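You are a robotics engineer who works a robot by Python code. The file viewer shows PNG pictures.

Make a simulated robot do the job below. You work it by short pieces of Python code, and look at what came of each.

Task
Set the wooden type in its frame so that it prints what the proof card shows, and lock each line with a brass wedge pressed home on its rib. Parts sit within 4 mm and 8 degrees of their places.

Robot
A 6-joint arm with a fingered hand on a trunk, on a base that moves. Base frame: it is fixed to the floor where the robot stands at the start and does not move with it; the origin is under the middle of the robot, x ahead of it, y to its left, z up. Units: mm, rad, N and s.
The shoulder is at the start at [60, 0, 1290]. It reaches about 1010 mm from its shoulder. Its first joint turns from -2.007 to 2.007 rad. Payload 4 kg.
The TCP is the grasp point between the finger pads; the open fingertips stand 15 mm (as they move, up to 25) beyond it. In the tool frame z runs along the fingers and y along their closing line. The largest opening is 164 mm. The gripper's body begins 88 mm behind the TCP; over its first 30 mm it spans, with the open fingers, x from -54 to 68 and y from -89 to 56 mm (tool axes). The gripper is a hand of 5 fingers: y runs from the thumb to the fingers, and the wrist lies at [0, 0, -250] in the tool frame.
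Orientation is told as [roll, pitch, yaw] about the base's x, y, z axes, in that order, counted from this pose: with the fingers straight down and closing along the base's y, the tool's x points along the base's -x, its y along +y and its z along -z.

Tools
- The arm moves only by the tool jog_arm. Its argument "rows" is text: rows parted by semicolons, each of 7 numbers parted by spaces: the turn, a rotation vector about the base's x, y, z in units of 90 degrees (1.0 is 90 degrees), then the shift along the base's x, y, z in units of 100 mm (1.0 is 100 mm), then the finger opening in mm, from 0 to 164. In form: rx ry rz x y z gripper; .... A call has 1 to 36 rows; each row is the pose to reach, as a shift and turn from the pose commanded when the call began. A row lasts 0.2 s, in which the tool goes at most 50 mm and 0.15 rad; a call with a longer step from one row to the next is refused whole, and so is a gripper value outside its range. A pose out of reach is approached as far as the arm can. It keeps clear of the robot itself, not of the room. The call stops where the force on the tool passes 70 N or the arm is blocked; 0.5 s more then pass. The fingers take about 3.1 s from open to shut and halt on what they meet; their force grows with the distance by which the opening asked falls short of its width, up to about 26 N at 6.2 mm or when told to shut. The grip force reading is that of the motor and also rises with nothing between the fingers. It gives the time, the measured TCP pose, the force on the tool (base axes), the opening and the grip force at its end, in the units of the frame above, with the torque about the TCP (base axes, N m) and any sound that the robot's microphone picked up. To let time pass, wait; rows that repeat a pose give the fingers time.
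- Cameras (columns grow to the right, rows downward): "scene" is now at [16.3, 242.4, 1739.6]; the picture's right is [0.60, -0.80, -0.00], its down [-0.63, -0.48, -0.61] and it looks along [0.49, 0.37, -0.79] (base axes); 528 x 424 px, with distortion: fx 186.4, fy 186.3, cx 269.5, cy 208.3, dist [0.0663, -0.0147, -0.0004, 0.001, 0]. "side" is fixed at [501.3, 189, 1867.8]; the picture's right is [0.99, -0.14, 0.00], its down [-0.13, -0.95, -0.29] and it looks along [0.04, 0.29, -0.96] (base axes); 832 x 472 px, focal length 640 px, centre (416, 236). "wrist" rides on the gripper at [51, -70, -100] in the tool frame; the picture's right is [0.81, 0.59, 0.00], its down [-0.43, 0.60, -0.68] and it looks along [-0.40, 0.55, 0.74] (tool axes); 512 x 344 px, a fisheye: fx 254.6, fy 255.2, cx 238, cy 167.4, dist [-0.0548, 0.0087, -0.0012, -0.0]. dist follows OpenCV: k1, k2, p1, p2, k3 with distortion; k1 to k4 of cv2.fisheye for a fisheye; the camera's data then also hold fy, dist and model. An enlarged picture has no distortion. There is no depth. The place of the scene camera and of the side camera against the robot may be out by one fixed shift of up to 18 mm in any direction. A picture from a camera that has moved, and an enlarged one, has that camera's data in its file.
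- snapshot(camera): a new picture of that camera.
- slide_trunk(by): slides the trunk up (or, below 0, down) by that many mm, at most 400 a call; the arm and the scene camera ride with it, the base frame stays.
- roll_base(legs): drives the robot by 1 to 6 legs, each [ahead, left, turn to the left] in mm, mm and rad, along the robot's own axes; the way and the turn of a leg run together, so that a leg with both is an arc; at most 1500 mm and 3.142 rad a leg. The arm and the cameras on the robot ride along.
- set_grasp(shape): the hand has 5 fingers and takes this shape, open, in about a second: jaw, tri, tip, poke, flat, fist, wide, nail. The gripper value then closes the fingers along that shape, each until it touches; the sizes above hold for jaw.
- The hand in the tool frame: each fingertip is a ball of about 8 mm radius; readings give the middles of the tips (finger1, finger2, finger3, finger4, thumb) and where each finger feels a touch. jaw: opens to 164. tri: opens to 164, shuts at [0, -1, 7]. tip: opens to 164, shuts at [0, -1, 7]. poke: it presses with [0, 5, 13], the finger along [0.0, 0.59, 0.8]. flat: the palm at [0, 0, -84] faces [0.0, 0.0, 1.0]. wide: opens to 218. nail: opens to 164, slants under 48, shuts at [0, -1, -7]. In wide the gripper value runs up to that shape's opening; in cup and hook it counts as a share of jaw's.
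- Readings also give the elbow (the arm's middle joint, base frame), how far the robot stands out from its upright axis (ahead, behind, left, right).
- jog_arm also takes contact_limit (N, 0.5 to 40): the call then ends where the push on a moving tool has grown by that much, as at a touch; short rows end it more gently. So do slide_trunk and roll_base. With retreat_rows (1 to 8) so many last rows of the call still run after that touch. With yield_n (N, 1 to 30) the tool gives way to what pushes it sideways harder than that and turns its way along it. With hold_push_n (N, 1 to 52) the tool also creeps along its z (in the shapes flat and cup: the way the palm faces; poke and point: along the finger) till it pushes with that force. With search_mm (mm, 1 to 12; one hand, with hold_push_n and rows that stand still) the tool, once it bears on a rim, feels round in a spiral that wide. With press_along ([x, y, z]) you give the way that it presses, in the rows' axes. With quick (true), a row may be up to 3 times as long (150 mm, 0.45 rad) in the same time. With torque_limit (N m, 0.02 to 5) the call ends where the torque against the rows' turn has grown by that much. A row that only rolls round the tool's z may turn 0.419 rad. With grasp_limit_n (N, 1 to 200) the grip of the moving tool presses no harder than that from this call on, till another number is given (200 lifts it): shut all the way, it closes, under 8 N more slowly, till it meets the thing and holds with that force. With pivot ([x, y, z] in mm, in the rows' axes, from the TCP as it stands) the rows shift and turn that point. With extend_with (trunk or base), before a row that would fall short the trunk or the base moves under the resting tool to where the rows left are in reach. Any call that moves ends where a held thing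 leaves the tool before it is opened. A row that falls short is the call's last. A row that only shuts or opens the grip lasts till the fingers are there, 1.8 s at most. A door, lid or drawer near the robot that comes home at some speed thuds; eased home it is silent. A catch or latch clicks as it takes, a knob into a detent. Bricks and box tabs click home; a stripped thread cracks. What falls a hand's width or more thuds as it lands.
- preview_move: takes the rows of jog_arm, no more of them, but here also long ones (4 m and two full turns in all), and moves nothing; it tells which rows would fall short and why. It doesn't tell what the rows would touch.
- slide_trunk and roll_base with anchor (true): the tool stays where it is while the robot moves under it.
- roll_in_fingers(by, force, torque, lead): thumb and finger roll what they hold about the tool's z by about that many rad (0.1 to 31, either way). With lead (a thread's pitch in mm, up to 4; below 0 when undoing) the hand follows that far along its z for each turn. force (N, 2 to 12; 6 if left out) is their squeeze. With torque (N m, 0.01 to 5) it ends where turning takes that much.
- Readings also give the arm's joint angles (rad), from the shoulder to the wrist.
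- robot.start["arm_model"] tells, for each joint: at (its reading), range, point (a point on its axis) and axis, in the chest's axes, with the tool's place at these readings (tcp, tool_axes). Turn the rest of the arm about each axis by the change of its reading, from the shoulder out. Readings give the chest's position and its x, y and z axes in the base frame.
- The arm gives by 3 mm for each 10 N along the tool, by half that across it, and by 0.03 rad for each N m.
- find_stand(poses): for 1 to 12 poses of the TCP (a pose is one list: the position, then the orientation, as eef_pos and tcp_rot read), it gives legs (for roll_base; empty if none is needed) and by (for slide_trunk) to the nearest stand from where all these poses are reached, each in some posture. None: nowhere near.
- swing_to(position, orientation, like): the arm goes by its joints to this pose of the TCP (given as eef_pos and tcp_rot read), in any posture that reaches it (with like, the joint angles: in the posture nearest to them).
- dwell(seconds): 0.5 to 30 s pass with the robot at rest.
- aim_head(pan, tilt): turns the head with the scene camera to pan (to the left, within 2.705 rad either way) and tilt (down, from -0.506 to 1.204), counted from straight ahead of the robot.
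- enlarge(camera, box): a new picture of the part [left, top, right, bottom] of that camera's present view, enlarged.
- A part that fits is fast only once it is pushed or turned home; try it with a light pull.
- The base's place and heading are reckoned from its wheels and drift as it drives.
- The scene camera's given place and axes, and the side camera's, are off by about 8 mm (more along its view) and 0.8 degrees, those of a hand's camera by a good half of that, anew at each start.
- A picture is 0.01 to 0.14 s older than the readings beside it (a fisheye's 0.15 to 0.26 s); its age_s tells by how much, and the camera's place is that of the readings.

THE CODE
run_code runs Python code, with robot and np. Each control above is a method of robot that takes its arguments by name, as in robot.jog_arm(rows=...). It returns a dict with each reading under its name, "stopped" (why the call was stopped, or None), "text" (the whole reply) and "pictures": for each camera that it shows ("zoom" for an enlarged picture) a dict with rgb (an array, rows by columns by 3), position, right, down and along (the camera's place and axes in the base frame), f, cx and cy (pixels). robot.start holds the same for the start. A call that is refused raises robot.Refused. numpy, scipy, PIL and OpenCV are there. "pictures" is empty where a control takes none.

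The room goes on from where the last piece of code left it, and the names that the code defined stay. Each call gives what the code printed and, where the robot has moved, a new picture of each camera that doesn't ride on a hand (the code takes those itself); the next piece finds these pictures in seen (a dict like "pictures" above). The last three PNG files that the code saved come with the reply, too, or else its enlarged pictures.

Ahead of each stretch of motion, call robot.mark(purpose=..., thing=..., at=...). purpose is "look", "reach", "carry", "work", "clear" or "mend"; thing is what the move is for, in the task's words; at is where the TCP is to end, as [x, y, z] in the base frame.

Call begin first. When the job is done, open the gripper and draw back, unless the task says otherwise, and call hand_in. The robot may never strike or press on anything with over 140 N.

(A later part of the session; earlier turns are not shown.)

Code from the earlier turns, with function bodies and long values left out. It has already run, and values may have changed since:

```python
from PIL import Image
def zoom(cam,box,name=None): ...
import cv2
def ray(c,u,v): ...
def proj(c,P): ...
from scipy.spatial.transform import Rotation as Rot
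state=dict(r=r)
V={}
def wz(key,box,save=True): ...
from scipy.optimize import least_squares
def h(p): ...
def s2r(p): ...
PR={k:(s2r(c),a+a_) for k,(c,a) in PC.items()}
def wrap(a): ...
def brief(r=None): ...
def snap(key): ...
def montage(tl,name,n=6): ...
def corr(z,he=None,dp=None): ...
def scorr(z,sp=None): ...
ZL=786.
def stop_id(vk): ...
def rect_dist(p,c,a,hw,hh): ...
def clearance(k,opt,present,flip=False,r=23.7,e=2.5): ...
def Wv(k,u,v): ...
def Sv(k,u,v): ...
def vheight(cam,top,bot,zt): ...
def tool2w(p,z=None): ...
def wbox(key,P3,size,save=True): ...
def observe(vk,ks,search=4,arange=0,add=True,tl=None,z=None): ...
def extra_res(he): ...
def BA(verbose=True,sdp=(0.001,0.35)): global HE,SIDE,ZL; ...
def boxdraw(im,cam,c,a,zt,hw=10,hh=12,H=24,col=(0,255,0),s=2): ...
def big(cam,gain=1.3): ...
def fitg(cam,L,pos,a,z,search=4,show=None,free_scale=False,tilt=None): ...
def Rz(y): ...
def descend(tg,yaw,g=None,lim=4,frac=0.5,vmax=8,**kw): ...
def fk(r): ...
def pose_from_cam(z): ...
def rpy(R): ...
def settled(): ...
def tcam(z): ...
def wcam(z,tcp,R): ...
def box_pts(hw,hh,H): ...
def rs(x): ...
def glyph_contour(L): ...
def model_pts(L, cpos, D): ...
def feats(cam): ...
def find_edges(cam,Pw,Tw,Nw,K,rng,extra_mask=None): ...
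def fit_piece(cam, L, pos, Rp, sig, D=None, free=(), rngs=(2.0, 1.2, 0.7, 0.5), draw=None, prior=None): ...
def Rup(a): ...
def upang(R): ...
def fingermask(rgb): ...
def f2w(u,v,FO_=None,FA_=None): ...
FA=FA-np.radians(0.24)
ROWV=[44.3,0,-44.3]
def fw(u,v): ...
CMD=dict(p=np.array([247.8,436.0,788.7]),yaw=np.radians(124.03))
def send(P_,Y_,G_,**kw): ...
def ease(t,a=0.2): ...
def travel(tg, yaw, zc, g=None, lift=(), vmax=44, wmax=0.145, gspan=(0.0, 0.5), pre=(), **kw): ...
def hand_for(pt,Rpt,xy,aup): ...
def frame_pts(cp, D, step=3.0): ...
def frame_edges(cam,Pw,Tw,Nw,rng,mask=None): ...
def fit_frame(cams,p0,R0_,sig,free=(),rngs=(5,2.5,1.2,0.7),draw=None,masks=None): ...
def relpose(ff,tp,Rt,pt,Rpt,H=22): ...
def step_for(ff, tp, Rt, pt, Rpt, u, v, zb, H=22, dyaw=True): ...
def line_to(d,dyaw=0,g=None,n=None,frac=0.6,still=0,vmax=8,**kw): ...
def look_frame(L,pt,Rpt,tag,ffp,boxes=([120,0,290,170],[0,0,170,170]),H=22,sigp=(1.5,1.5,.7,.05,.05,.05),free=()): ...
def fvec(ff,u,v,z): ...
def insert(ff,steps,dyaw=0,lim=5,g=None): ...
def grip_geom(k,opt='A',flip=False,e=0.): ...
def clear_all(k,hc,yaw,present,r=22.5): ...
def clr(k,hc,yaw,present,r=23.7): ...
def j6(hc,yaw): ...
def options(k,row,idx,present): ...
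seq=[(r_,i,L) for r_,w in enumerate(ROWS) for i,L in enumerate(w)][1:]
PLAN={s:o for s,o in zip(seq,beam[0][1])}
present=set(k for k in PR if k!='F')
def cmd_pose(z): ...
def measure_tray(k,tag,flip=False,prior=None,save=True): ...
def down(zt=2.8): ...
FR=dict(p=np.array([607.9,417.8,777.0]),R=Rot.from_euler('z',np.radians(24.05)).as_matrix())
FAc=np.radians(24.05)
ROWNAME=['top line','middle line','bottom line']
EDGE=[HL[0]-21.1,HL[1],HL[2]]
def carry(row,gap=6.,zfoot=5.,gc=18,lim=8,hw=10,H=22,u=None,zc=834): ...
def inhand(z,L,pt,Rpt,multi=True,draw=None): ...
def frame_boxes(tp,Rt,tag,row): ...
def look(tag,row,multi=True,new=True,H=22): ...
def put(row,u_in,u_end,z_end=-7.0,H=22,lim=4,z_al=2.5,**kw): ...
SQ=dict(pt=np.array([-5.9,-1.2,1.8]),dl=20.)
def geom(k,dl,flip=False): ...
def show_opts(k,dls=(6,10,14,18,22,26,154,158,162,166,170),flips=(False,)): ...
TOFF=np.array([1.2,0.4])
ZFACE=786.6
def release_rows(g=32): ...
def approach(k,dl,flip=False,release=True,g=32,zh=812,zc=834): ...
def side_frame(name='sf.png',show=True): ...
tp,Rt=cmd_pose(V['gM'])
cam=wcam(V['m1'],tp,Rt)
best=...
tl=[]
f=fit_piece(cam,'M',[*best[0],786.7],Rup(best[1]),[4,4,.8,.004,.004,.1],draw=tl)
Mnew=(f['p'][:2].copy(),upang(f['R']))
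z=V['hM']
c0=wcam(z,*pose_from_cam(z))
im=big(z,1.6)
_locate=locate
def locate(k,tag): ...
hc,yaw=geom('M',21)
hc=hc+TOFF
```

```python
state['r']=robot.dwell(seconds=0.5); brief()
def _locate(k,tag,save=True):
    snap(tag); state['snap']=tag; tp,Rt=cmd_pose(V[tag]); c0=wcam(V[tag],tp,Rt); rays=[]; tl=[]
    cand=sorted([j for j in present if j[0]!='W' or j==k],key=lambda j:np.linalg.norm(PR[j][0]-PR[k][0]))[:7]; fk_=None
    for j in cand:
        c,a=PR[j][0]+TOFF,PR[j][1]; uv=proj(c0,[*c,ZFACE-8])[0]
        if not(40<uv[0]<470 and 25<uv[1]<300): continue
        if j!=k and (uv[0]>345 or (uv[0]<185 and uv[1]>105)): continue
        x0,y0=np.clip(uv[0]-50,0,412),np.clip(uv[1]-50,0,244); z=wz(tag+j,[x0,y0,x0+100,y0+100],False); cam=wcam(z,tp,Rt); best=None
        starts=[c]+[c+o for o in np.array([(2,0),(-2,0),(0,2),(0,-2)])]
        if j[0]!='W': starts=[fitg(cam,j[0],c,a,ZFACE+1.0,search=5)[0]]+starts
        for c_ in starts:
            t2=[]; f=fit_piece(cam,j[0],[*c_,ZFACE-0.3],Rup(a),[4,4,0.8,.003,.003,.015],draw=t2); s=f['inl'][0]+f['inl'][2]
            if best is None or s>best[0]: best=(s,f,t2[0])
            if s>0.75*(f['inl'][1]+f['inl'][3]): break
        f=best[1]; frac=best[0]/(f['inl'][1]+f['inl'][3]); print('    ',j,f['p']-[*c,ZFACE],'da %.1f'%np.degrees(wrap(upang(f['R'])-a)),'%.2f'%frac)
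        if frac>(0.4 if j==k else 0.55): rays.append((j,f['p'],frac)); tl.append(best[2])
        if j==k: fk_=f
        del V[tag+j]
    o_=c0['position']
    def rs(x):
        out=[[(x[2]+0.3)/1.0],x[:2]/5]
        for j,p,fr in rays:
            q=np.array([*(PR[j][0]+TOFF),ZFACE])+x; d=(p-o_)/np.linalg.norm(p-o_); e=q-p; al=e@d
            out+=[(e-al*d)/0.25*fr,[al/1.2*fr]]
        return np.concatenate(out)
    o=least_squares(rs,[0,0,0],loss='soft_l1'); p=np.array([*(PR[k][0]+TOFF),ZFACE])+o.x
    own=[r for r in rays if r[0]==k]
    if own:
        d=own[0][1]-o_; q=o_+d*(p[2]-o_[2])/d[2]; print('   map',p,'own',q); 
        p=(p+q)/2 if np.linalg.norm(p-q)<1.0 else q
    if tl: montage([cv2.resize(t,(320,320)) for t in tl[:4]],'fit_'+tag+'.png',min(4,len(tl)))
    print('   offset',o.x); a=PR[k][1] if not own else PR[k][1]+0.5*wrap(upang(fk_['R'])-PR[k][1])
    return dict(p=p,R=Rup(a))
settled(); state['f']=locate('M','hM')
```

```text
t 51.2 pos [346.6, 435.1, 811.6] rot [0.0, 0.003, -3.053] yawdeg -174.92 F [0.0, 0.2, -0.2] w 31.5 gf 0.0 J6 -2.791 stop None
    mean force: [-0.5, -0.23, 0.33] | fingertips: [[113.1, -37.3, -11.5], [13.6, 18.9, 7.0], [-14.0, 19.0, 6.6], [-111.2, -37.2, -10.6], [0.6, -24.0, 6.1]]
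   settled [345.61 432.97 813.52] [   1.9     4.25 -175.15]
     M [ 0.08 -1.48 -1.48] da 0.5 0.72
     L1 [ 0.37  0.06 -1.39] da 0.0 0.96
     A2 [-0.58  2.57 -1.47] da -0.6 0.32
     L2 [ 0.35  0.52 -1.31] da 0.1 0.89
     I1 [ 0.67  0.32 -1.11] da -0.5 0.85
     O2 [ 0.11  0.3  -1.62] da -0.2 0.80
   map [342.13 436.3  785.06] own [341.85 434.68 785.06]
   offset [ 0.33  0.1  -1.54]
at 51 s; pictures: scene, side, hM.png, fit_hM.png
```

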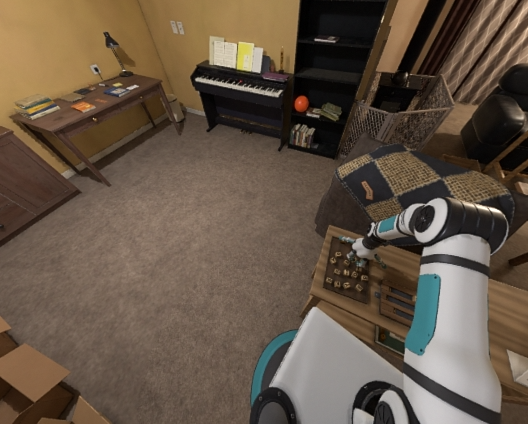

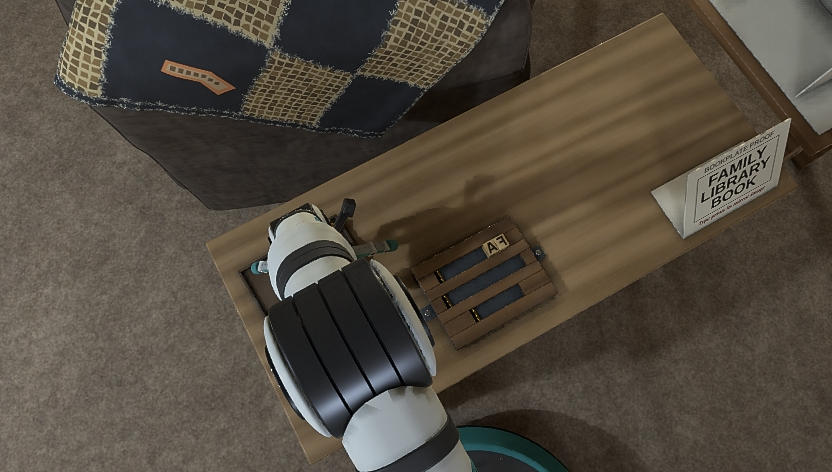

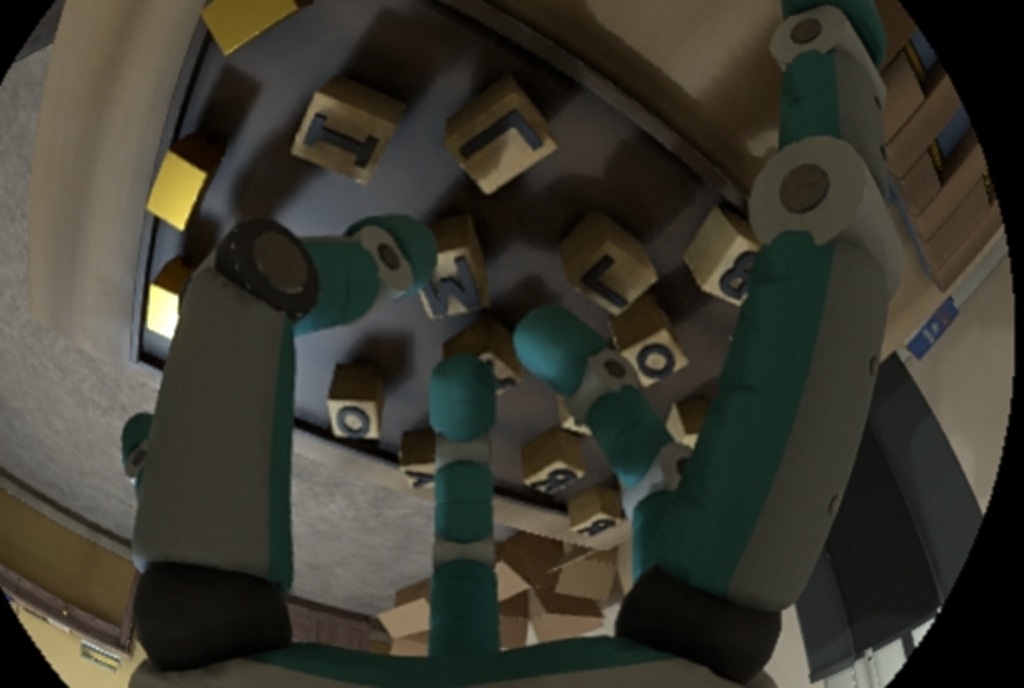

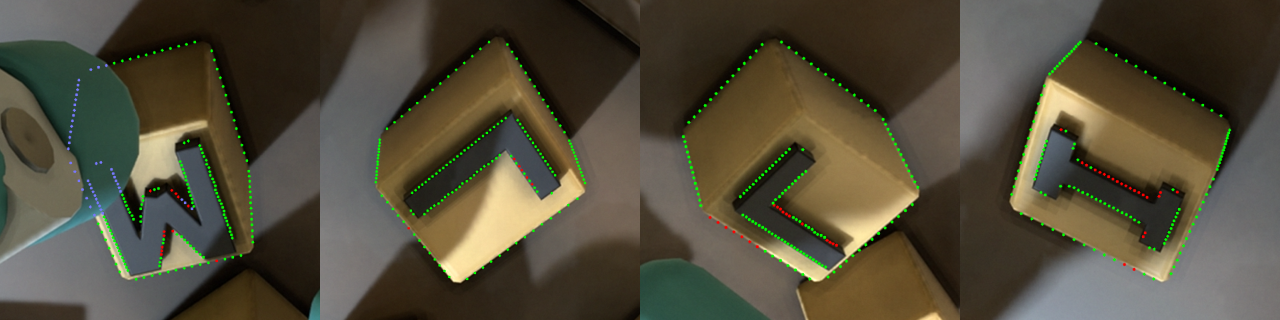

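```python
_send=send
def send(P_,Y_,G_,still=0,**kw):
    P_=list(P_)+[P_[-1]]*still; Y_=list(Y_)+[Y_[-1]]*still; G_=list(G_)+[G_[-1]]*still
    p0=CMD['p'].copy(); y0=CMD['yaw']; r=_send(P_,Y_,G_,**kw)
    if r['stopped'] and 'row' in r['stopped']:
        import re; m=re.search(r'row (\d+)',r['stopped']); i=int(m.group(1))-1
        a,b=(P_[i-1] if i else p0),P_[i]; CMD['p']=(np.array(a)+b)/2; CMD['yaw']=((Y_[i-1] if i else y0)+Y_[i])/2; state['g']=G_[i]
    return r
_travel=travel
def travel(*a,**kw): kw.setdefault('still',2); return _travel(*a,**kw)
ZFACE=785.4; TOFF=np.array([1.4,0.6])
def down(zt=2.6):
    k,dl,flip=state['pick']; f=state['f']; old=PR[k]; PR[k]=(f['p'][:2],upang(f['R'])); hc,yaw=geom(k,dl,flip); PR[k]=old
    d=np.array([*hc,f['p'][2]+zt])-CMD['p']; r=line_to(d,wrap(yaw-CMD['yaw']),frac=0.4,contact_limit=4,still=1); brief(r)
    f2=measure_tray(k,'g'+k,prior=(f['p'][:2],upang(f['R']))); tp,Rt=cmd_pose(V['g'+k])
    Rp=f2['R']@(np.diag([-1.,-1,1]) if flip else np.eye(3))
    state['pt']=(f2['p']-tp)@Rt; state['Rpt']=Rt.T@Rp; state['f2']=f2; print('   in tool',state['pt'])
    i=f2['inl']; return r['stopped'] is None and (i[0]+i[2])>0.4*(i[1]+i[3]) and np.linalg.norm(f2['p'][:2]-f['p'][:2])<2.2
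def squared(B=False):
    dl=np.radians(160. if B else 20.); Rq=Rz(dl).T@Rup(np.pi/2); return SQ['pt']*([-1,1,1] if B else 1),Rq
def carry(row,gap=6.,zfoot=5.,gc=18,lim=8,hw=10,H=22,u=None,zc=832,sq=True):
    k,dl,flip=state['pick']
    if sq: state['pt'],state['Rpt']=squared(dl>90)
    pt,Rpt=state['pt'],state['Rpt']; u=EDGE[row]-hw-gap if u is None else u
    w=FR['p']+FR['R']@[u,ROWV[row],zfoot+H]; a0=upang(Rz(0)@Rpt); yaw=FAc+np.pi/2-a0; tg=w-Rz(yaw)@pt
    state['held']=('type '+k[0]) if k[0]!='W' else 'brass wedge'
    robot.mark(purpose='carry',thing=state['held']+' to the '+ROWNAME[row],at=(tg+fvec(FR,gap,0,-zfoot-7)).tolist())
    r=travel(tg,yaw,zc,pre=[(CMD['p'].copy(),gc)],lift=(6,17,30),grasp_limit_n=lim); brief(r); present.discard(k); return r
EDGE[0]=30.0
robot.mark(purpose='reach',thing='type M',at=[*CMD['p'][:2],788])
if down():
    carry(0,lim=3); look('c1',0)
```

```text
t 52.6 pos [346.0, 432.7, 789.7] rot [-0.001, 0.0, -3.045] yawdeg -174.47 F [-0.4, -0.4, 0.4] w 31.5 gf 0.0 J6 -2.805 stop None
    fingertips: [[113.1, -37.3, -11.5], [13.6, 18.9, 7.0], [-14.0, 19.0, 6.6], [-111.2, -37.2, -10.6], [0.6, -24.0, 6.1]] | joints allow a turn about the tool's z of: [5.76, -0.175]
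   M at [341.29 434.42 783.67] d [-0.56 -0.26] da 0.8 (105, 120, 49, 84)
   in tool [-5.93 -1.49  3.98]
rows 25 turn -141 J6 -0.82
t 59.0 pos [599.4, 459.1, 805.5] rot [-0.005, -0.004, 0.768] yawdeg 44.00 F [0.0, -0.2, -0.3] w 26.0 gf 2.8 J6 -0.798 stop None
    mean force: [-0.08, -0.06, 0.07] | fingertips: [[102.4, -33.3, -1.8], [10.1, 13.5, 5.0], [-12.4, 16.4, 5.9], [-101.8, -33.2, -2.2], [-0.3, -19.6, 4.1]] | touch: [-, -, [-8.9, 9.9, 5.6], -, [-1.7, -13.0, 5.5]] | joints allow a turn about the tool's z of: [3.84, -2.094]
   frame [609.87 418.71 778.33] 24.18 217 24 sd [0.11 0.06 0.09]
   in hand [-5.35 -1.43  1.24] (114, 120, 40, 84) | top [14.38 43.58 26.36] foot [14.41 43.93  4.36] yaw 0.01 tilt [-0.07 -0.91]
   touch [[-0.5, 11.8, -4.6], [0.5, -12.2, -4.1]]
at 59 s; pictures: scene, side, fit_gM.png, c1.png, fit_c1.png
```

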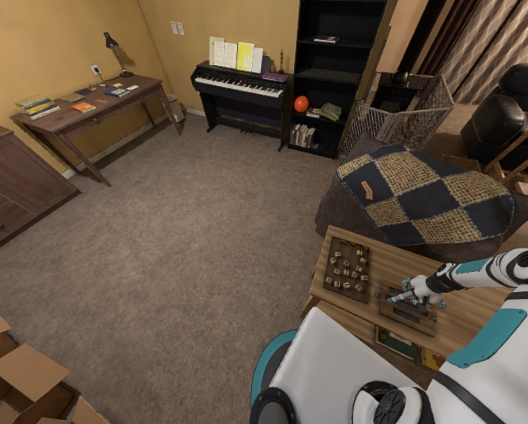

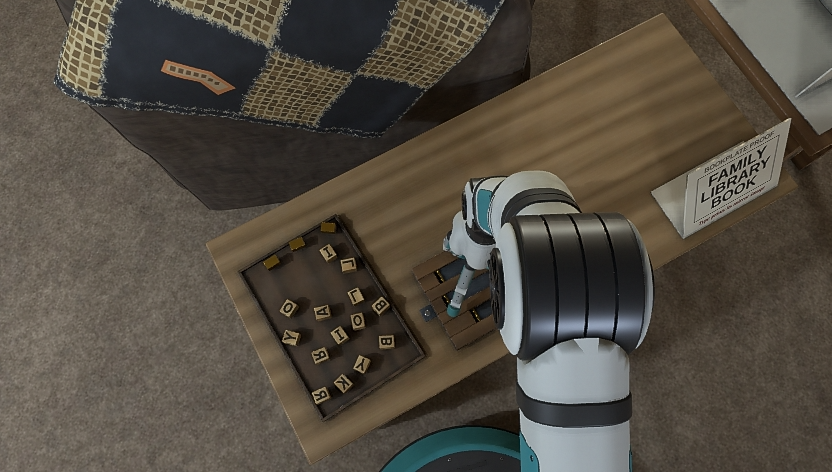

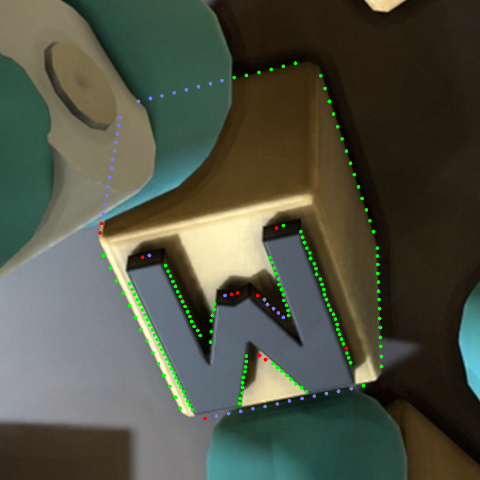

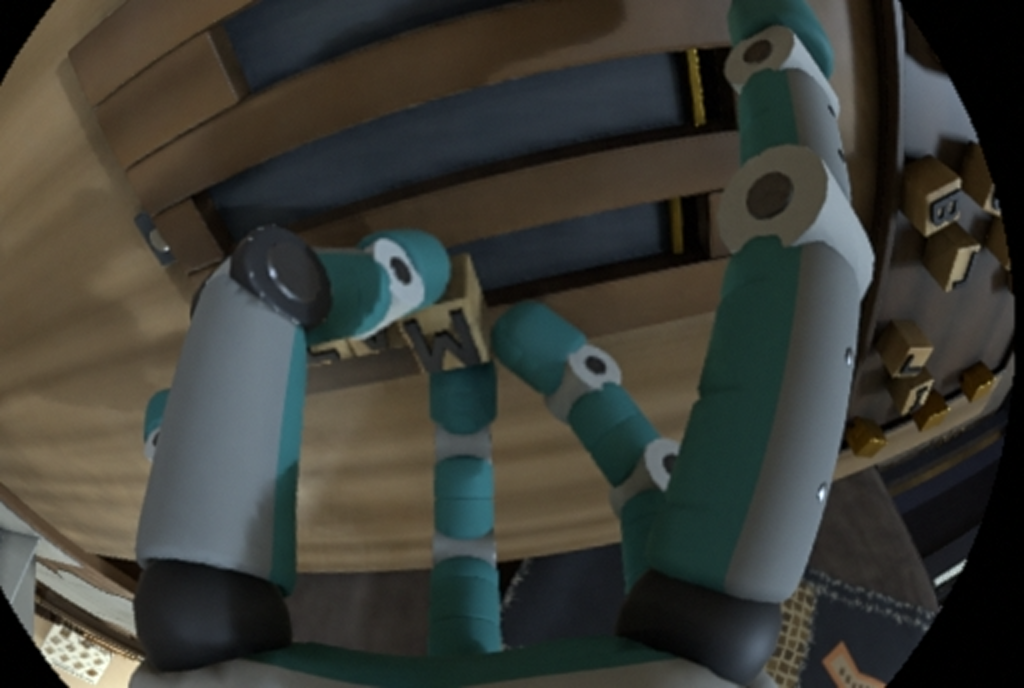

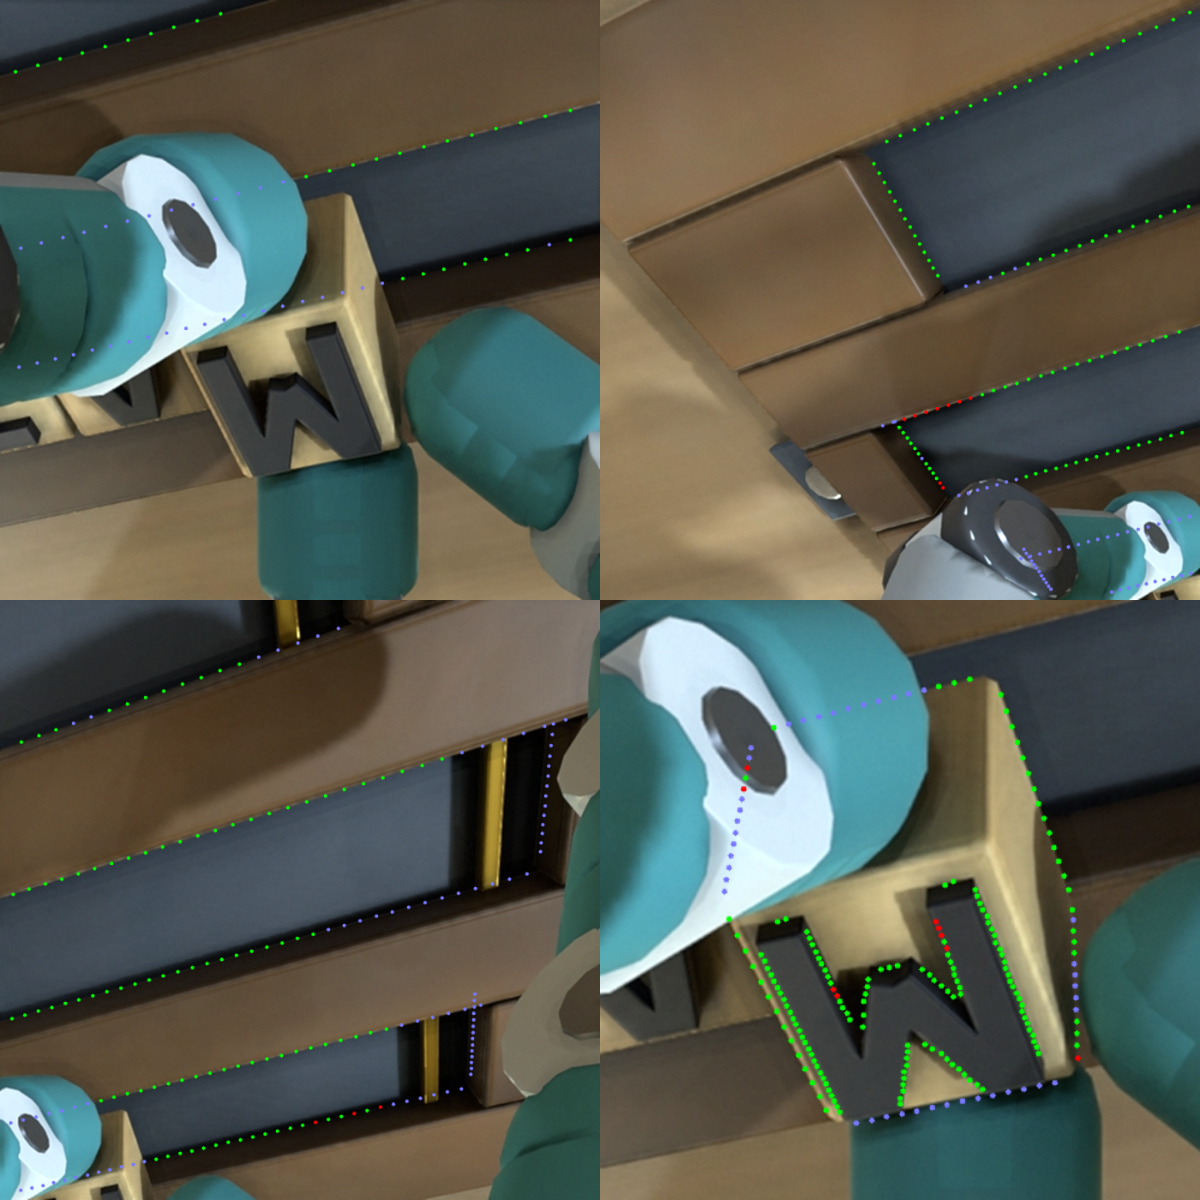

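```python
def put(row,u_in,u_end,z_end=-6.5,H=22,lim=4,z_al=2.5,still=1,**kw):
    ff,tp,Rt,pt,Rpt=[state[k] for k in ('ff','tp','Rt','pt','Rpt')]; v=ROWV[row]; P_=[];Y_=[]
    d_al,dyw=step_for(ff,tp,Rt,pt,Rpt,u_in,v,z_al,H); n=max(1,int(np.ceil(max(abs(dyw)/0.1,np.linalg.norm(d_al)/4.5))))
    for i in range(1,n+1): P_.append(CMD['p']+d_al*i/n); Y_.append(CMD['yaw']+dyw*i/n)
    for u,z in ((u_in,0.8),(u_in,-1.8),(u_in+0.15*(u_end-u_in),0.6*z_end-0.8),(u_in+0.6*(u_end-u_in),z_end),(u_end,z_end)):
        P_.append(CMD['p']+step_for(ff,tp,Rt,pt,Rpt,u,v,z,H)[0]); Y_.append(CMD['yaw']+dyw)
    r=send(P_,Y_,[state['g']]*len(P_),contact_limit=lim,still=still,**kw); brief(r); print('   force in frame axes',np.array(r['force'])@ff['R'],'torque',r['wrist_torque']); return r
r=put(0,17.8,20.2)
look('c2',0,multi=False)
```

```text
t 60.8 pos [603.5, 463.1, 795.9] rot [-0.005, -0.004, 0.768] yawdeg 44.00 F [-0.2, -0.9, -0.3] w 26.0 gf 3.2 J6 -0.805 stop None
    fingertips: [[102.4, -33.3, -1.8], [10.1, 13.5, 5.0], [-11.2, 15.9, 5.9], [-101.8, -33.2, -2.2], [-0.3, -19.6, 4.1]] | touch: [-, -, [-8.9, 10.4, 6.9], -, [-1.9, -13.1, 5.0]] | joints allow a turn about the tool's z of: [3.84, -2.094]
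   force in frame axes [-0.55 -0.74 -0.3 ] torque [0.01, 0.01, -0.01]
   frame [610.7  418.52 777.28] 24.1 163 22 sd [0.13 0.1  0.16]
   in hand [-5.21 -1.53  1.01] (113, 120, 40, 84) | top [19.34 44.36 16.7 ] foot [19.35 44.65 -5.29] yaw 0.19 tilt [-0.01 -0.76]
   touch [[-0.5, 12.4, -6.1], [0.8, -12.1, -3.8]]
at 61 s; pictures: scene, side, c2.png, fit_c2.png
```

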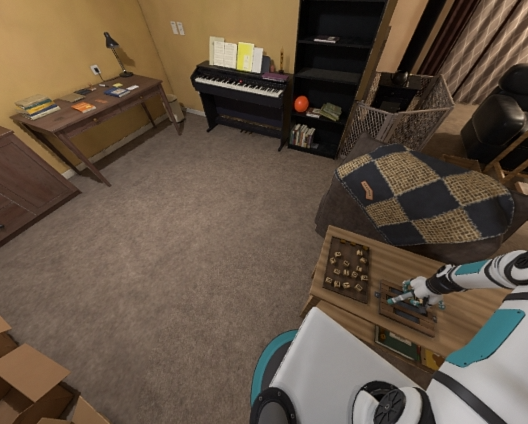

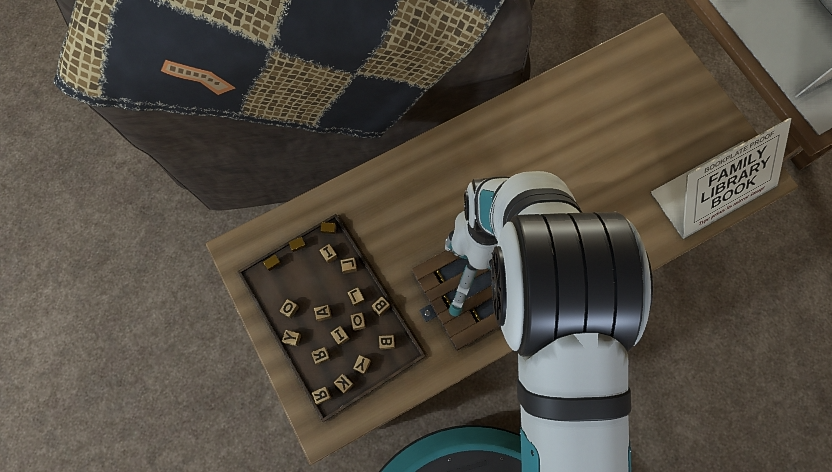

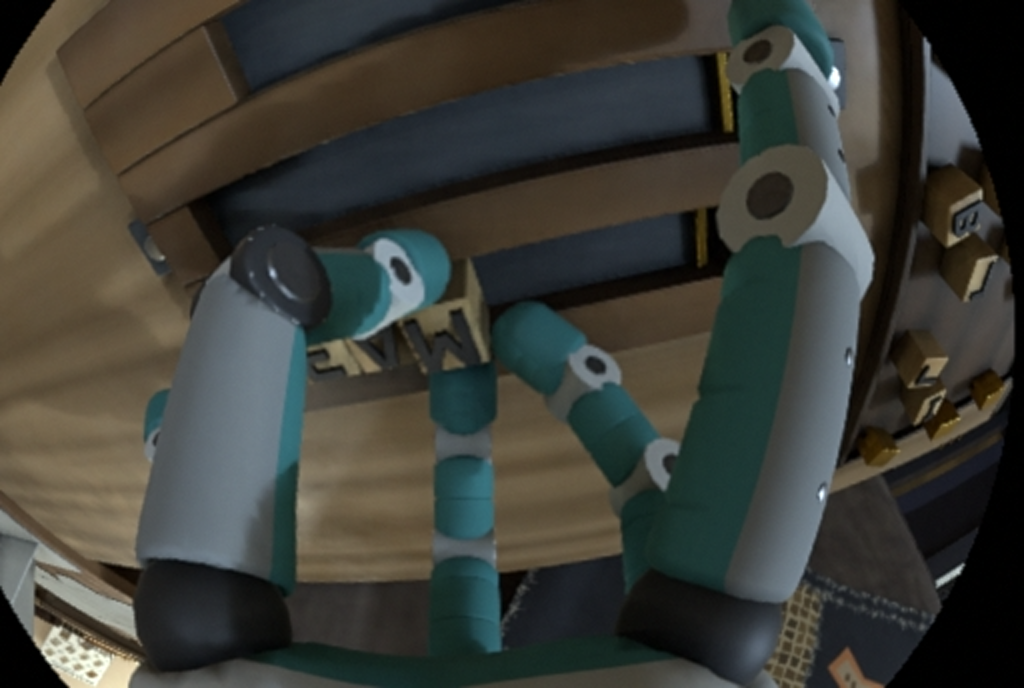

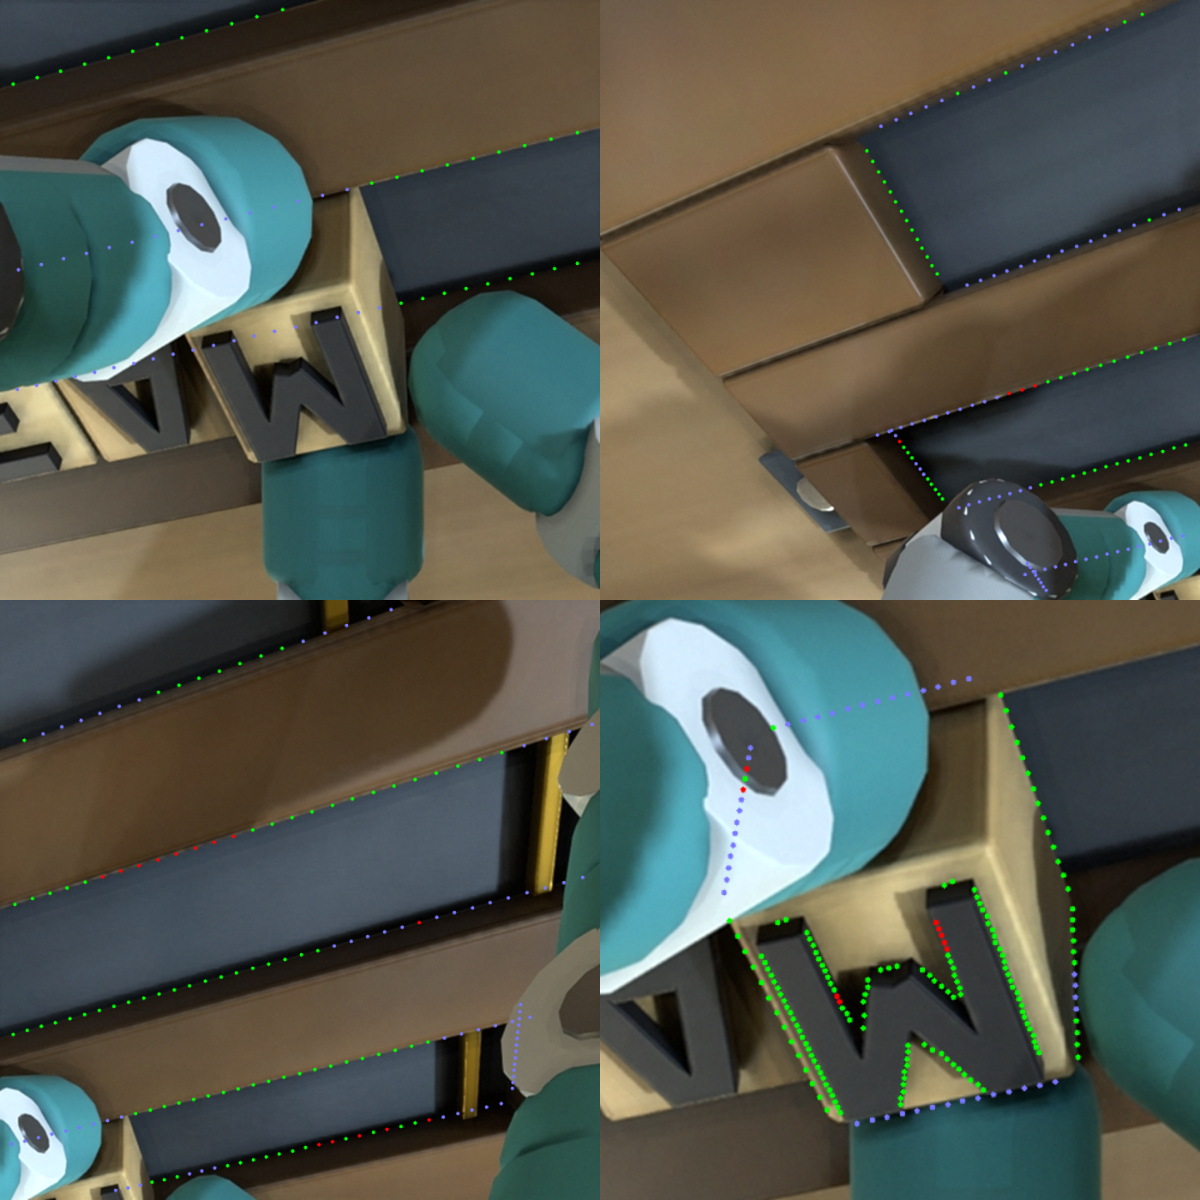

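```python
def side_check(show=False):
    cams=[scorr(zoom('side',b)) for b in ([250,215,389,294],[262,275,401,354],[275,335,414,414])]; out={}; tl=[]
    for k in sorted(present):
        c,a=PR[k]; cam=max(cams,key=lambda cm:min(*proj(cm,[*c,ZL])[0],*(np.array([832,472])-proj(cm,[*c,ZL])[0])))
        if k[0]=='W':
            f=fit_piece(cam,'W',[*c,ZL-2],Rup(a),[2,2,.01,.001,.001,.05],draw=tl); i=f['inl']; out[k]=(f['p'][:2]-c,upang(f['R'])-a,i[2]/i[3])
        else:
            p,a1,s,q,vis=fitg(cam,k[0],c,a,ZL,search=1.6); out[k]=(p-c,wrap(a1-a),q)
    bad={k:(v[0].round(1).tolist(),round(np.degrees(v[1]),1),round(v[2],2)) for k,v in out.items() if np.linalg.norm(v[0])>0.8 or abs(v[1])>0.04 or v[2]<(0.75 if k[0]!='W' else 0.35)}
    print('tray check, off:',bad)
    if show: montage(tl,'wedges.png',3)
    return bad,out
bad,out=side_check(True); print({k:(v[0].round(1).tolist(),round(np.degrees(v[1]),1),round(v[2],2)) for k,v in out.items()})
def clr(k,hc,yaw,present,r=23.6):
    out=[]
    for ang,rs_,rad in [(-90,(r,r+2.5),8.3),(54,(r,r+2.5),8.3),(126,(r,r+2.5),8.3),(-18,(107,113,119),8.),(198,(107,113,119),8.)]:
        dv=np.array([np.cos(yaw+np.radians(ang)),np.sin(yaw+np.radians(ang))])
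        m=min([(min(rect_dist(hc+dv*s,*PR[j],8 if j[0]=='W' else 10,12) for s in rs_)-rad,j) for j in present if j!=k] or [(99,'')]); out.append((round(float(m[0]),1),m[1]))
    return out
def options(k,row,idx,present):
    res=[]
    for flip in ([False,True] if k[0] in 'IOW' else [False]):
        dls=[8,11,14,17,20,23,26]
        if row==0 or idx<2: dls+=[180-d for d in dls]
        for dl in dls:
            hc,yaw=geom(k,dl,flip); j=j6(hc,yaw)
            if abs(j)>2.88: continue
            c=clr(k,hc,yaw,present); pin=min(c[:3]); idle=min(c[3:]); jp=j6(fw(0,0),FA+np.radians(20 if dl<90 else 160))
            cost=max(0,2-pin[0])*3+min(12,max(0,1-idle[0]))*0.8+abs(j-jp)*0.5+(1.5 if dl>90 else 0)+abs((dl if dl<90 else 180-dl)-20)*0.08
            res.append((round(float(cost),1),k,dl,flip,pin,idle,round(np.degrees(j))))
    return sorted(res)
def replan(start):
    beam=[(0,[],frozenset(present))]
    for r_,i,L in seq[start:]:
        nb={}
        for cst,pl,pres in beam:
            for k in [k for k in pres if k[0]==L]:
                op=options(k,r_,i,pres)
                if not op: continue
                key=pres-{k}
                if key not in nb or nb[key][0]>cst+op[0][0]: nb[key]=(cst+op[0][0],pl+[op[0]],key)
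        beam=sorted(nb.values(),key=lambda b:b[0])[:40]
    for s,o in zip(seq[start:],beam[0][1]): print(s,o); PLAN[s]=o
replan(2)
```

```text
tray check, off: {'A2': ([0.2, -3.0], np.float64(-4.3), np.float64(0.96)), 'W1': ([-0.3, 0.9], np.float64(0.1), 0.72), 'W2': ([-0.5, 0.9], np.float64(-1.4), 0.73), 'W3': ([-0.7, 0.5], np.float64(-0.6), 0.67)}
{'A2': ([0.2, -3.0], np.float64(-4.3), np.float64(0.96)), 'B1': ([-0.0, 0.1], np.float64(-0.4), np.float64(0.94)), 'B2': ([-0.0, 0.1], np.float64(-0.1), np.float64(0.94)), 'I1': ([0.0, 0.1], np.float64(-0.3), np.float64(0.95)), 'I2': ([-0.0, 0.1], np.float64(-0.1), np.float64(0.95)), 'K': ([-0.1, 0.0], np.float64(-0.0), np.float64(0.96)), 'L1': ([-0.1, -0.0], np.float64(0.2), np.float64(0.95)), 'L2': ([0.6, 0.1], np.float64(-1.5), np.float64(0.95)), 'O1': ([0.0, 0.1], np.float64(0.0), np.float64(0.94)), 'O2': ([-0.0, 0.1], np.float64(-0.5), np.float64(0.94)), 'R1': ([-0.1, 0.1], np.float64(-0.3), np.float64(0.96)), 'R2': ([-0.1, 0.1], np.float64(-0.4), np.float64(0.96)), 'W1': ([-0.3, 0.9], np.float64(0.1), 0.72), 'W2': ([-0.5, 0.9], np.float64(-1.4), 0.73), 'W3': ([-0.7, 0.5], np.float64(-0.6), 0.67), 'Y1': ([-0.0, 0.1], np.float64(-0.0), np.float64(0.97)), 'Y2': ([-0.1, 0.0], np.float64(0.0), np.float64(0.95))}
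(0, 3, 'I') (1.3, 'I2', 8, False, (6.6, 'A2'), (1.0, 'B1'), -11)
(0, 4, 'L') (0.4, 'L1', 20, False, (7.1, 'I1'), (2.4, 'B1'), -96)
(0, 5, 'Y') (0.3, 'Y1', 17, False, (16.2, 'R1'), (1.7, 'R2'), -51)
(1, 0, 'L') (11.5, 'L2', 26, False, (-1.1, 'O2'), (19.9, 'A2'), 152)
(1, 1, 'I') (0.2, 'I1', 20, False, (9.5, 'W3'), (8.9, 'O1'), -26)
(1, 2, 'B') (0.3, 'B2', 20, False, (6.1, 'Y2'), (15.4, 'B1'), -88)
(1, 3, 'R') (1.2, 'R1', 20, False, (25.6, 'A2'), (21.8, 'K'), 85)
(1, 4, 'A') (1.1, 'A2', 17, False, (15.2, 'O1'), (0.4, 'W2'), -91)
(1, 5, 'R') (6.5, 'R2', 8, False, (0.6, 'K'), (51.5, 'O1'), 101)
(1, 6, 'Y') (1.1, 'Y2', 23, False, (2.2, 'K'), (40.5, 'O1'), -149)
(2, 0, 'B') (0.9, 'B1', 20, False, (5.7, 'O2'), (21.6, 'O1'), 49)
(2, 1, 'O') (0.4, 'O2', 20, False, (64.7, 'K'), (32.5, 'K'), -4)
(2, 2, 'O') (0.7, 'O1', 20, True, (56.5, 'W1'), (42.9, 'W1'), -131)
(2, 3, 'K') (0.2, 'K', 20, False, (205.0, 'W1'), (197.4, 'W3'), -26)
at 61 s; pictures: wedges.png
```

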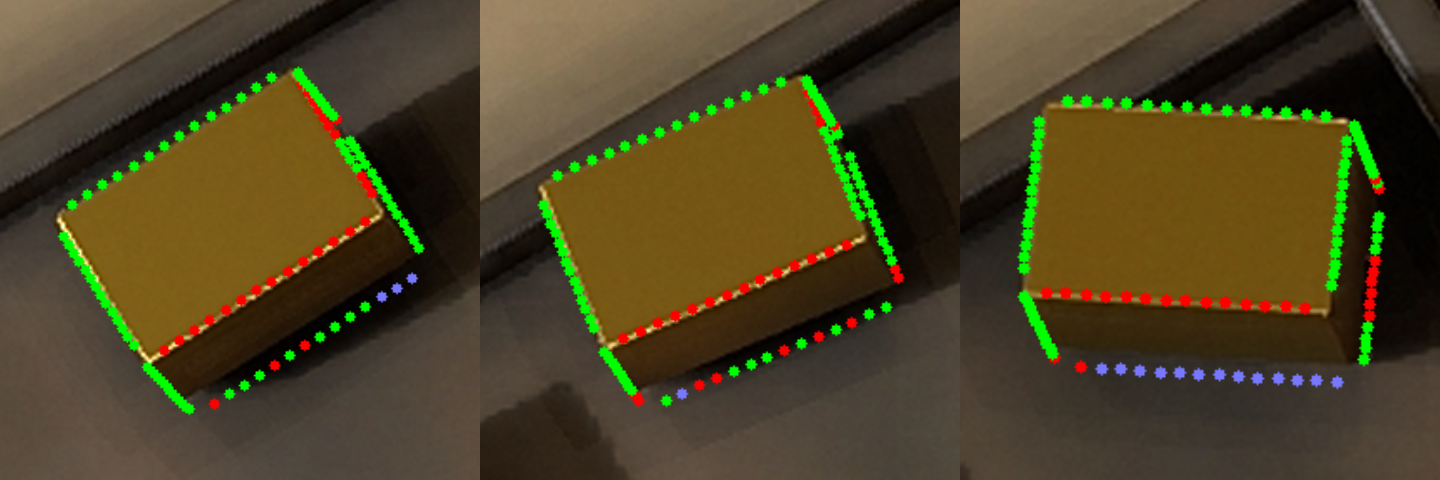

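```python
for k in ('A2','L2'): PR[k]=(PR[k][0]+out[k][0],PR[k][1]+out[k][1])
z=V['m1']; cam=tcam(z); er=np.array([0.588,0.809,0]); el=np.array([0.809,-0.588,0])
def onplane(uv,off):
    o,d=ray(cam,*h(uv)); t=(off-o@el)/(d@el); p=o+d*t; return round(p@er,1),round(p[2],1)
print('tip',V['gM']['tips'][1],np.array(V['gM']['tips'][1])@er)
print('joint',onplane((395,675),9))
for uv in [(0,490),(70,430),(150,415),(200,450),(280,515),(357,575),(420,612),(500,700),(560,830),(680,1000)]: print(uv,onplane(uv,0),onplane(uv,-4))
```

```text
tip [13.6, 18.9, 7.0] 23.2869
joint (np.float64(39.6), np.float64(-8.8))
(0, 490) (np.float64(17.2), np.float64(11.7)) (np.float64(19.2), np.float64(16.8))
(70, 430) (np.float64(23.8), np.float64(21.0)) (np.float64(26.1), np.float64(26.5))
(150, 415) (np.float64(31.2), np.float64(25.7)) (np.float64(33.8), np.float64(31.4))
(200, 450) (np.float64(35.1), np.float64(22.7)) (np.float64(37.9), np.float64(28.3))
(280, 515) (np.float64(41.0), np.float64(17.0)) (np.float64(44.1), np.float64(22.3))
(357, 575) (np.float64(46.5), np.float64(12.0)) (np.float64(49.8), np.float64(17.1))
(420, 612) (np.float64(51.2), np.float64(9.4)) (np.float64(54.8), np.float64(14.4))
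(500, 700) (np.float64(55.9), np.float64(1.6)) (np.float64(59.6), np.float64(6.3))
(560, 830) (np.float64(57.0), np.float64(-10.3)) (np.float64(60.9), np.float64(-6.2))
(680, 1000) (np.float64(61.8), np.float64(-23.3)) (np.float64(65.8), np.float64(-19.8))
at 61 s; pictures: none, as the robot has not moved
```

```python
def geom(k,dl,flip=False):
    # flip: False/True (turned by 180) or 'L'/'R' (pinch across the width; free finger at the letter's foot / head)
    c,a=PR[k]; a=a+{False:0,True:np.pi,'L':np.pi/2,'R':-np.pi/2}[flip]; ex=np.array([np.sin(a),-np.cos(a)]); ey=np.array([np.cos(a),np.sin(a)]); acr=flip in ('L','R')
    B=dl>90; d=np.radians(180-dl if B else dl); a3=np.radians(54)+d; at=np.radians(-90)+d
    r=(33.2 if acr else 37.2)/(np.sin(a3)-np.sin(at)); oy=r*(np.sin(a3)+np.sin(at))/2; e=np.interp(np.degrees(d),[4,18],[4.8,5.6])+(0.8 if acr else 0)
    return c-e*ex-(-oy if B else oy)*ey,a-np.pi/2+np.radians(dl)
def clr(k,hc,yaw,present,r=21.8):
    out=[]
    for ang,rs_,rad in [(-90,(r,r+3,r+6),8.6),(54,(r,r+3,r+6),8.6),(126,(r,r+3,r+6),8.6),(-18,(107,112,116),8.),(198,(107,112,116),8.)]:
        dv=np.array([np.cos(yaw+np.radians(ang)),np.sin(yaw+np.radians(ang))])
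        m=min([(min(rect_dist(hc+dv*s,*PR[j],8 if j[0]=='W' else 10,12) for s in rs_)-rad,j) for j in present if j!=k] or [(99,'')]); out.append((round(float(m[0]),1),m[1]))
    return out
def options(k,row,idx,present):
    res=[]
    for flip in ([False,True] if k[0] in 'IOW' else [False])+(['L'] if idx==0 and row==1 else []):
        dls=[8,11,14,17,20,23,26,29]
        if row==0 or idx<2: dls+=[180-d for d in dls]
        for dl in dls:
            hc,yaw=geom(k,dl,flip); j=j6(hc,yaw)
            if abs(j)>2.88: continue
            c=clr(k,hc,yaw,present,r=20.8 if flip=='L' else 21.8); pin=min(c[:3]); idle=min(c[3:]); jp=j6(fw(0,0),FA+np.radians((20 if dl<90 else 160)+(90 if flip=='L' else 0)))
            if abs(jp)>2.88: continue
            cost=max(0,1.5-pin[0])*3+min(12,max(0,1-idle[0]))*0.8+abs(j-jp)*0.5+(1.5 if dl>90 else 0)+abs((dl if dl<90 else 180-dl)-20)*0.08
            res.append((round(float(cost),1),k,dl,flip,pin,idle,round(np.degrees(j))))
    return sorted(res,key=lambda x:x[0])
replan(2)
```

```text
(0, 3, 'I') (1.3, 'I2', 8, False, (1.8, 'A2'), (1.0, 'B1'), -11)
(0, 4, 'L') (0.4, 'L1', 20, False, (5.7, 'I1'), (2.4, 'B1'), -96)
(0, 5, 'Y') (1.9, 'Y2', 29, False, (1.4, 'K'), (2.6, 'Y1'), -155)
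(1, 0, 'L') (2.6, 'L2', 11, 'L', (10.7, 'B1'), (2.5, 'B2'), 79)
(1, 1, 'I') (0.2, 'I1', 20, False, (7.6, 'W3'), (8.9, 'O1'), -26)
(1, 2, 'B') (0.3, 'B2', 20, False, (19.2, 'O2'), (15.4, 'B1'), -88)
(1, 3, 'R') (9.2, 'R2', 8, False, (-0.8, 'K'), (13.1, 'Y1'), 101)
(1, 4, 'A') (0.4, 'A2', 20, False, (15.0, 'O1'), (6.6, 'W2'), -90)
(1, 5, 'R') (1.2, 'R1', 20, False, (27.7, 'Y1'), (21.8, 'K'), 85)
(1, 6, 'Y') (0.0, 'Y1', 20, False, (24.5, 'O1'), (36.5, 'K'), -54)
(2, 0, 'B') (0.9, 'B1', 20, False, (4.3, 'O2'), (23.6, 'O1'), 49)
(2, 1, 'O') (0.4, 'O2', 20, False, (63.6, 'K'), (32.5, 'K'), -4)
(2, 2, 'O') (0.7, 'O1', 20, True, (55.0, 'W1'), (42.9, 'W1'), -131)
(2, 3, 'K') (0.2, 'K', 20, False, (203.0, 'W1'), (198.4, 'W3'), -26)
at 61 s; pictures: none, as the robot has not moved
```

```python
for k in ('I2','I1'):
    for o in options(k,0,3,present)[:8]: print(o)
```

```text
(1.3, 'I2', 8, False, (1.8, 'A2'), (1.0, 'B1'), -11)
(4.1, 'I2', 29, False, (2.9, 'R1'), (-3.0, 'R2'), -32)
(4.7, 'I2', 14, True, (0.7, 'O2'), (14.3, 'L1'), 162)
(5.4, 'I2', 11, False, (1.3, 'A2'), (-3.7, 'B1'), -14)
(6.5, 'I2', 26, False, (2.5, 'A2'), (-6.3, 'R2'), -29)
(7.3, 'I2', 14, False, (1.0, 'A2'), (-5.3, 'B1'), -17)
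(8.4, 'I2', 17, False, (1.1, 'A2'), (-7.4, 'R2'), -20)
(8.7, 'I2', 17, True, (-0.7, 'O2'), (8.3, 'L1'), 159)
(1.8, 'I1', 20, True, (2.4, 'L1'), (19.5, 'O1'), 153)
(2.0, 'I1', 17, True, (3.8, 'L1'), (23.2, 'W1'), 156)
(2.3, 'I1', 14, True, (3.3, 'L1'), (17.8, 'W1'), 159)
(2.6, 'I1', 11, True, (1.6, 'L1'), (12.3, 'W1'), 162)
(3.2, 'I1', 23, True, (1.1, 'L1'), (14.2, 'O1'), 150)
(7.3, 'I1', 26, True, (-0.2, 'L1'), (8.6, 'O1'), 147)
(7.6, 'I1', 8, True, (-0.1, 'L1'), (6.7, 'W1'), 165)
(10.5, 'I1', 14, False, (-0.8, 'L1'), (-2.6, 'O1'), -20)
at 61 s; pictures: none, as the robot has not moved
```

```python
FR['p']=np.array([610.3,418.6,777.6]); EDGE[0]=9.5
def fetch(k,dl,flip,row,g=28,lim=3,**kw):
    approach(k,dl,flip,g=g); side_frame(show=False)
    if not state['f']['seen']: print('NOT SEEN'); return False
    if not down(): print('DOWN CHECK FAILED'); return False
    carry(row,lim=lim,**kw); look('c1',row); return True
fetch('I2',8,False,0)
```

```text
rows 14 turn -4 J6 -0.17
t 64.3 pos [351.0, 340.7, 811.8] rot [-0.006, -0.004, 0.694] yawdeg 39.76 F [0.5, 0.2, -1.4] w 27.8 gf 0.0 J6 -0.168 stop None
    mean force: [-0.13, -0.21, 0.14] | fingertips: [[102.4, -33.3, -1.8], [10.8, 14.1, 4.7], [-12.3, 16.8, 6.6], [-101.8, -33.2, -2.2], [0.6, -20.5, 6.9]] | joints allow a turn about the tool's z of: [3.142, -2.793]
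     I2 [ 0.88  3.62 -0.5 ] da 0.6 0.32
     R1 [1.65 2.38 1.5 ] da 0.2 0.93
     A2 [ 1.17  4.47 -0.54] da -0.0 0.39
     Y2 [1.29 2.68 1.4 ] da 0.1 0.96
   offset [1.47 2.81 0.78]
NOT SEEN
at 64 s; pictures: scene, side, hI2.png, fit_hI2.png
```

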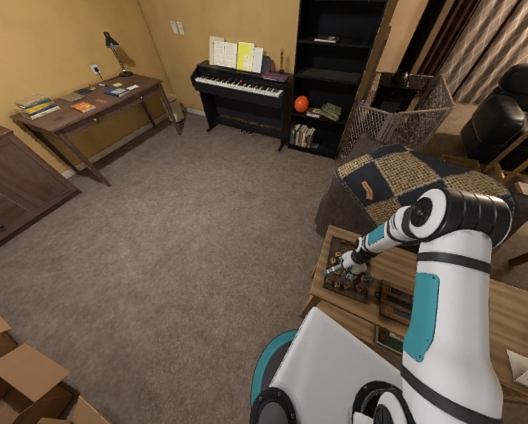

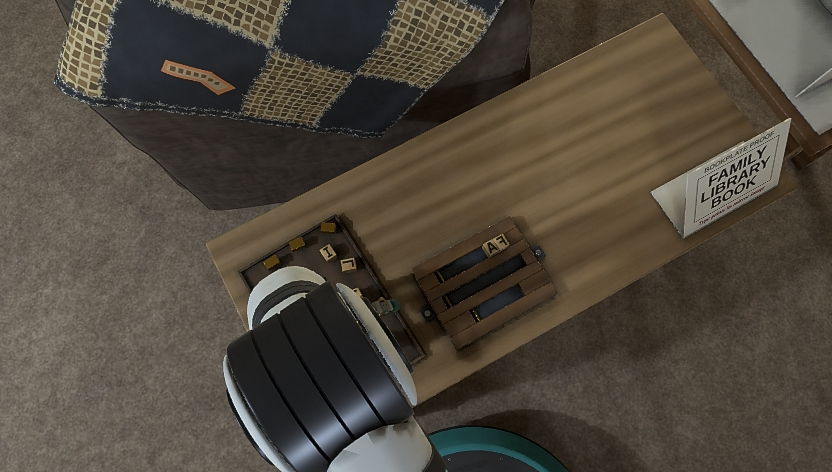

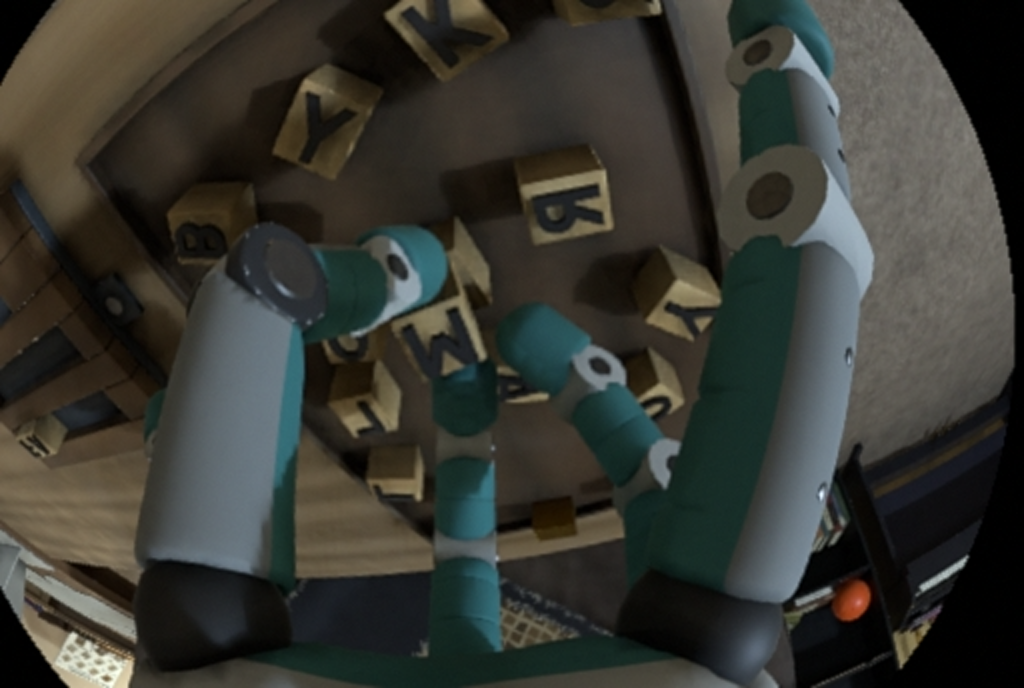

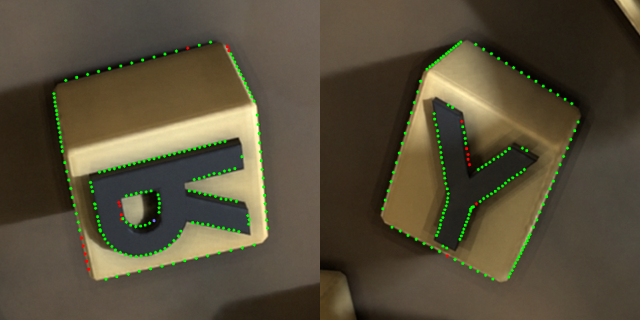

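```python
state['pick']=('M',20,False); state['pt'],state['Rpt']=squared()
snap('mm'); state['snap']='mm'; wbox('mmp',tool2w(state['pt']+[0,0,14]),120)
t2=[]; f=inhand(V['mmp'],'M',state['pt'],state['Rpt'],True,t2); montage(t2,'fits.png',1)
print(f['p'],f['inl'],np.degrees(Rot.from_matrix(f['R']@state['Rpt'].T).as_rotvec()))
```

```text
[-6.15 -1.63  0.5 ] (108, 122, 36, 84) [  3.12 -10.77  -1.36]
at 64 s; pictures: mm.png, mmp.png, fits.png
```

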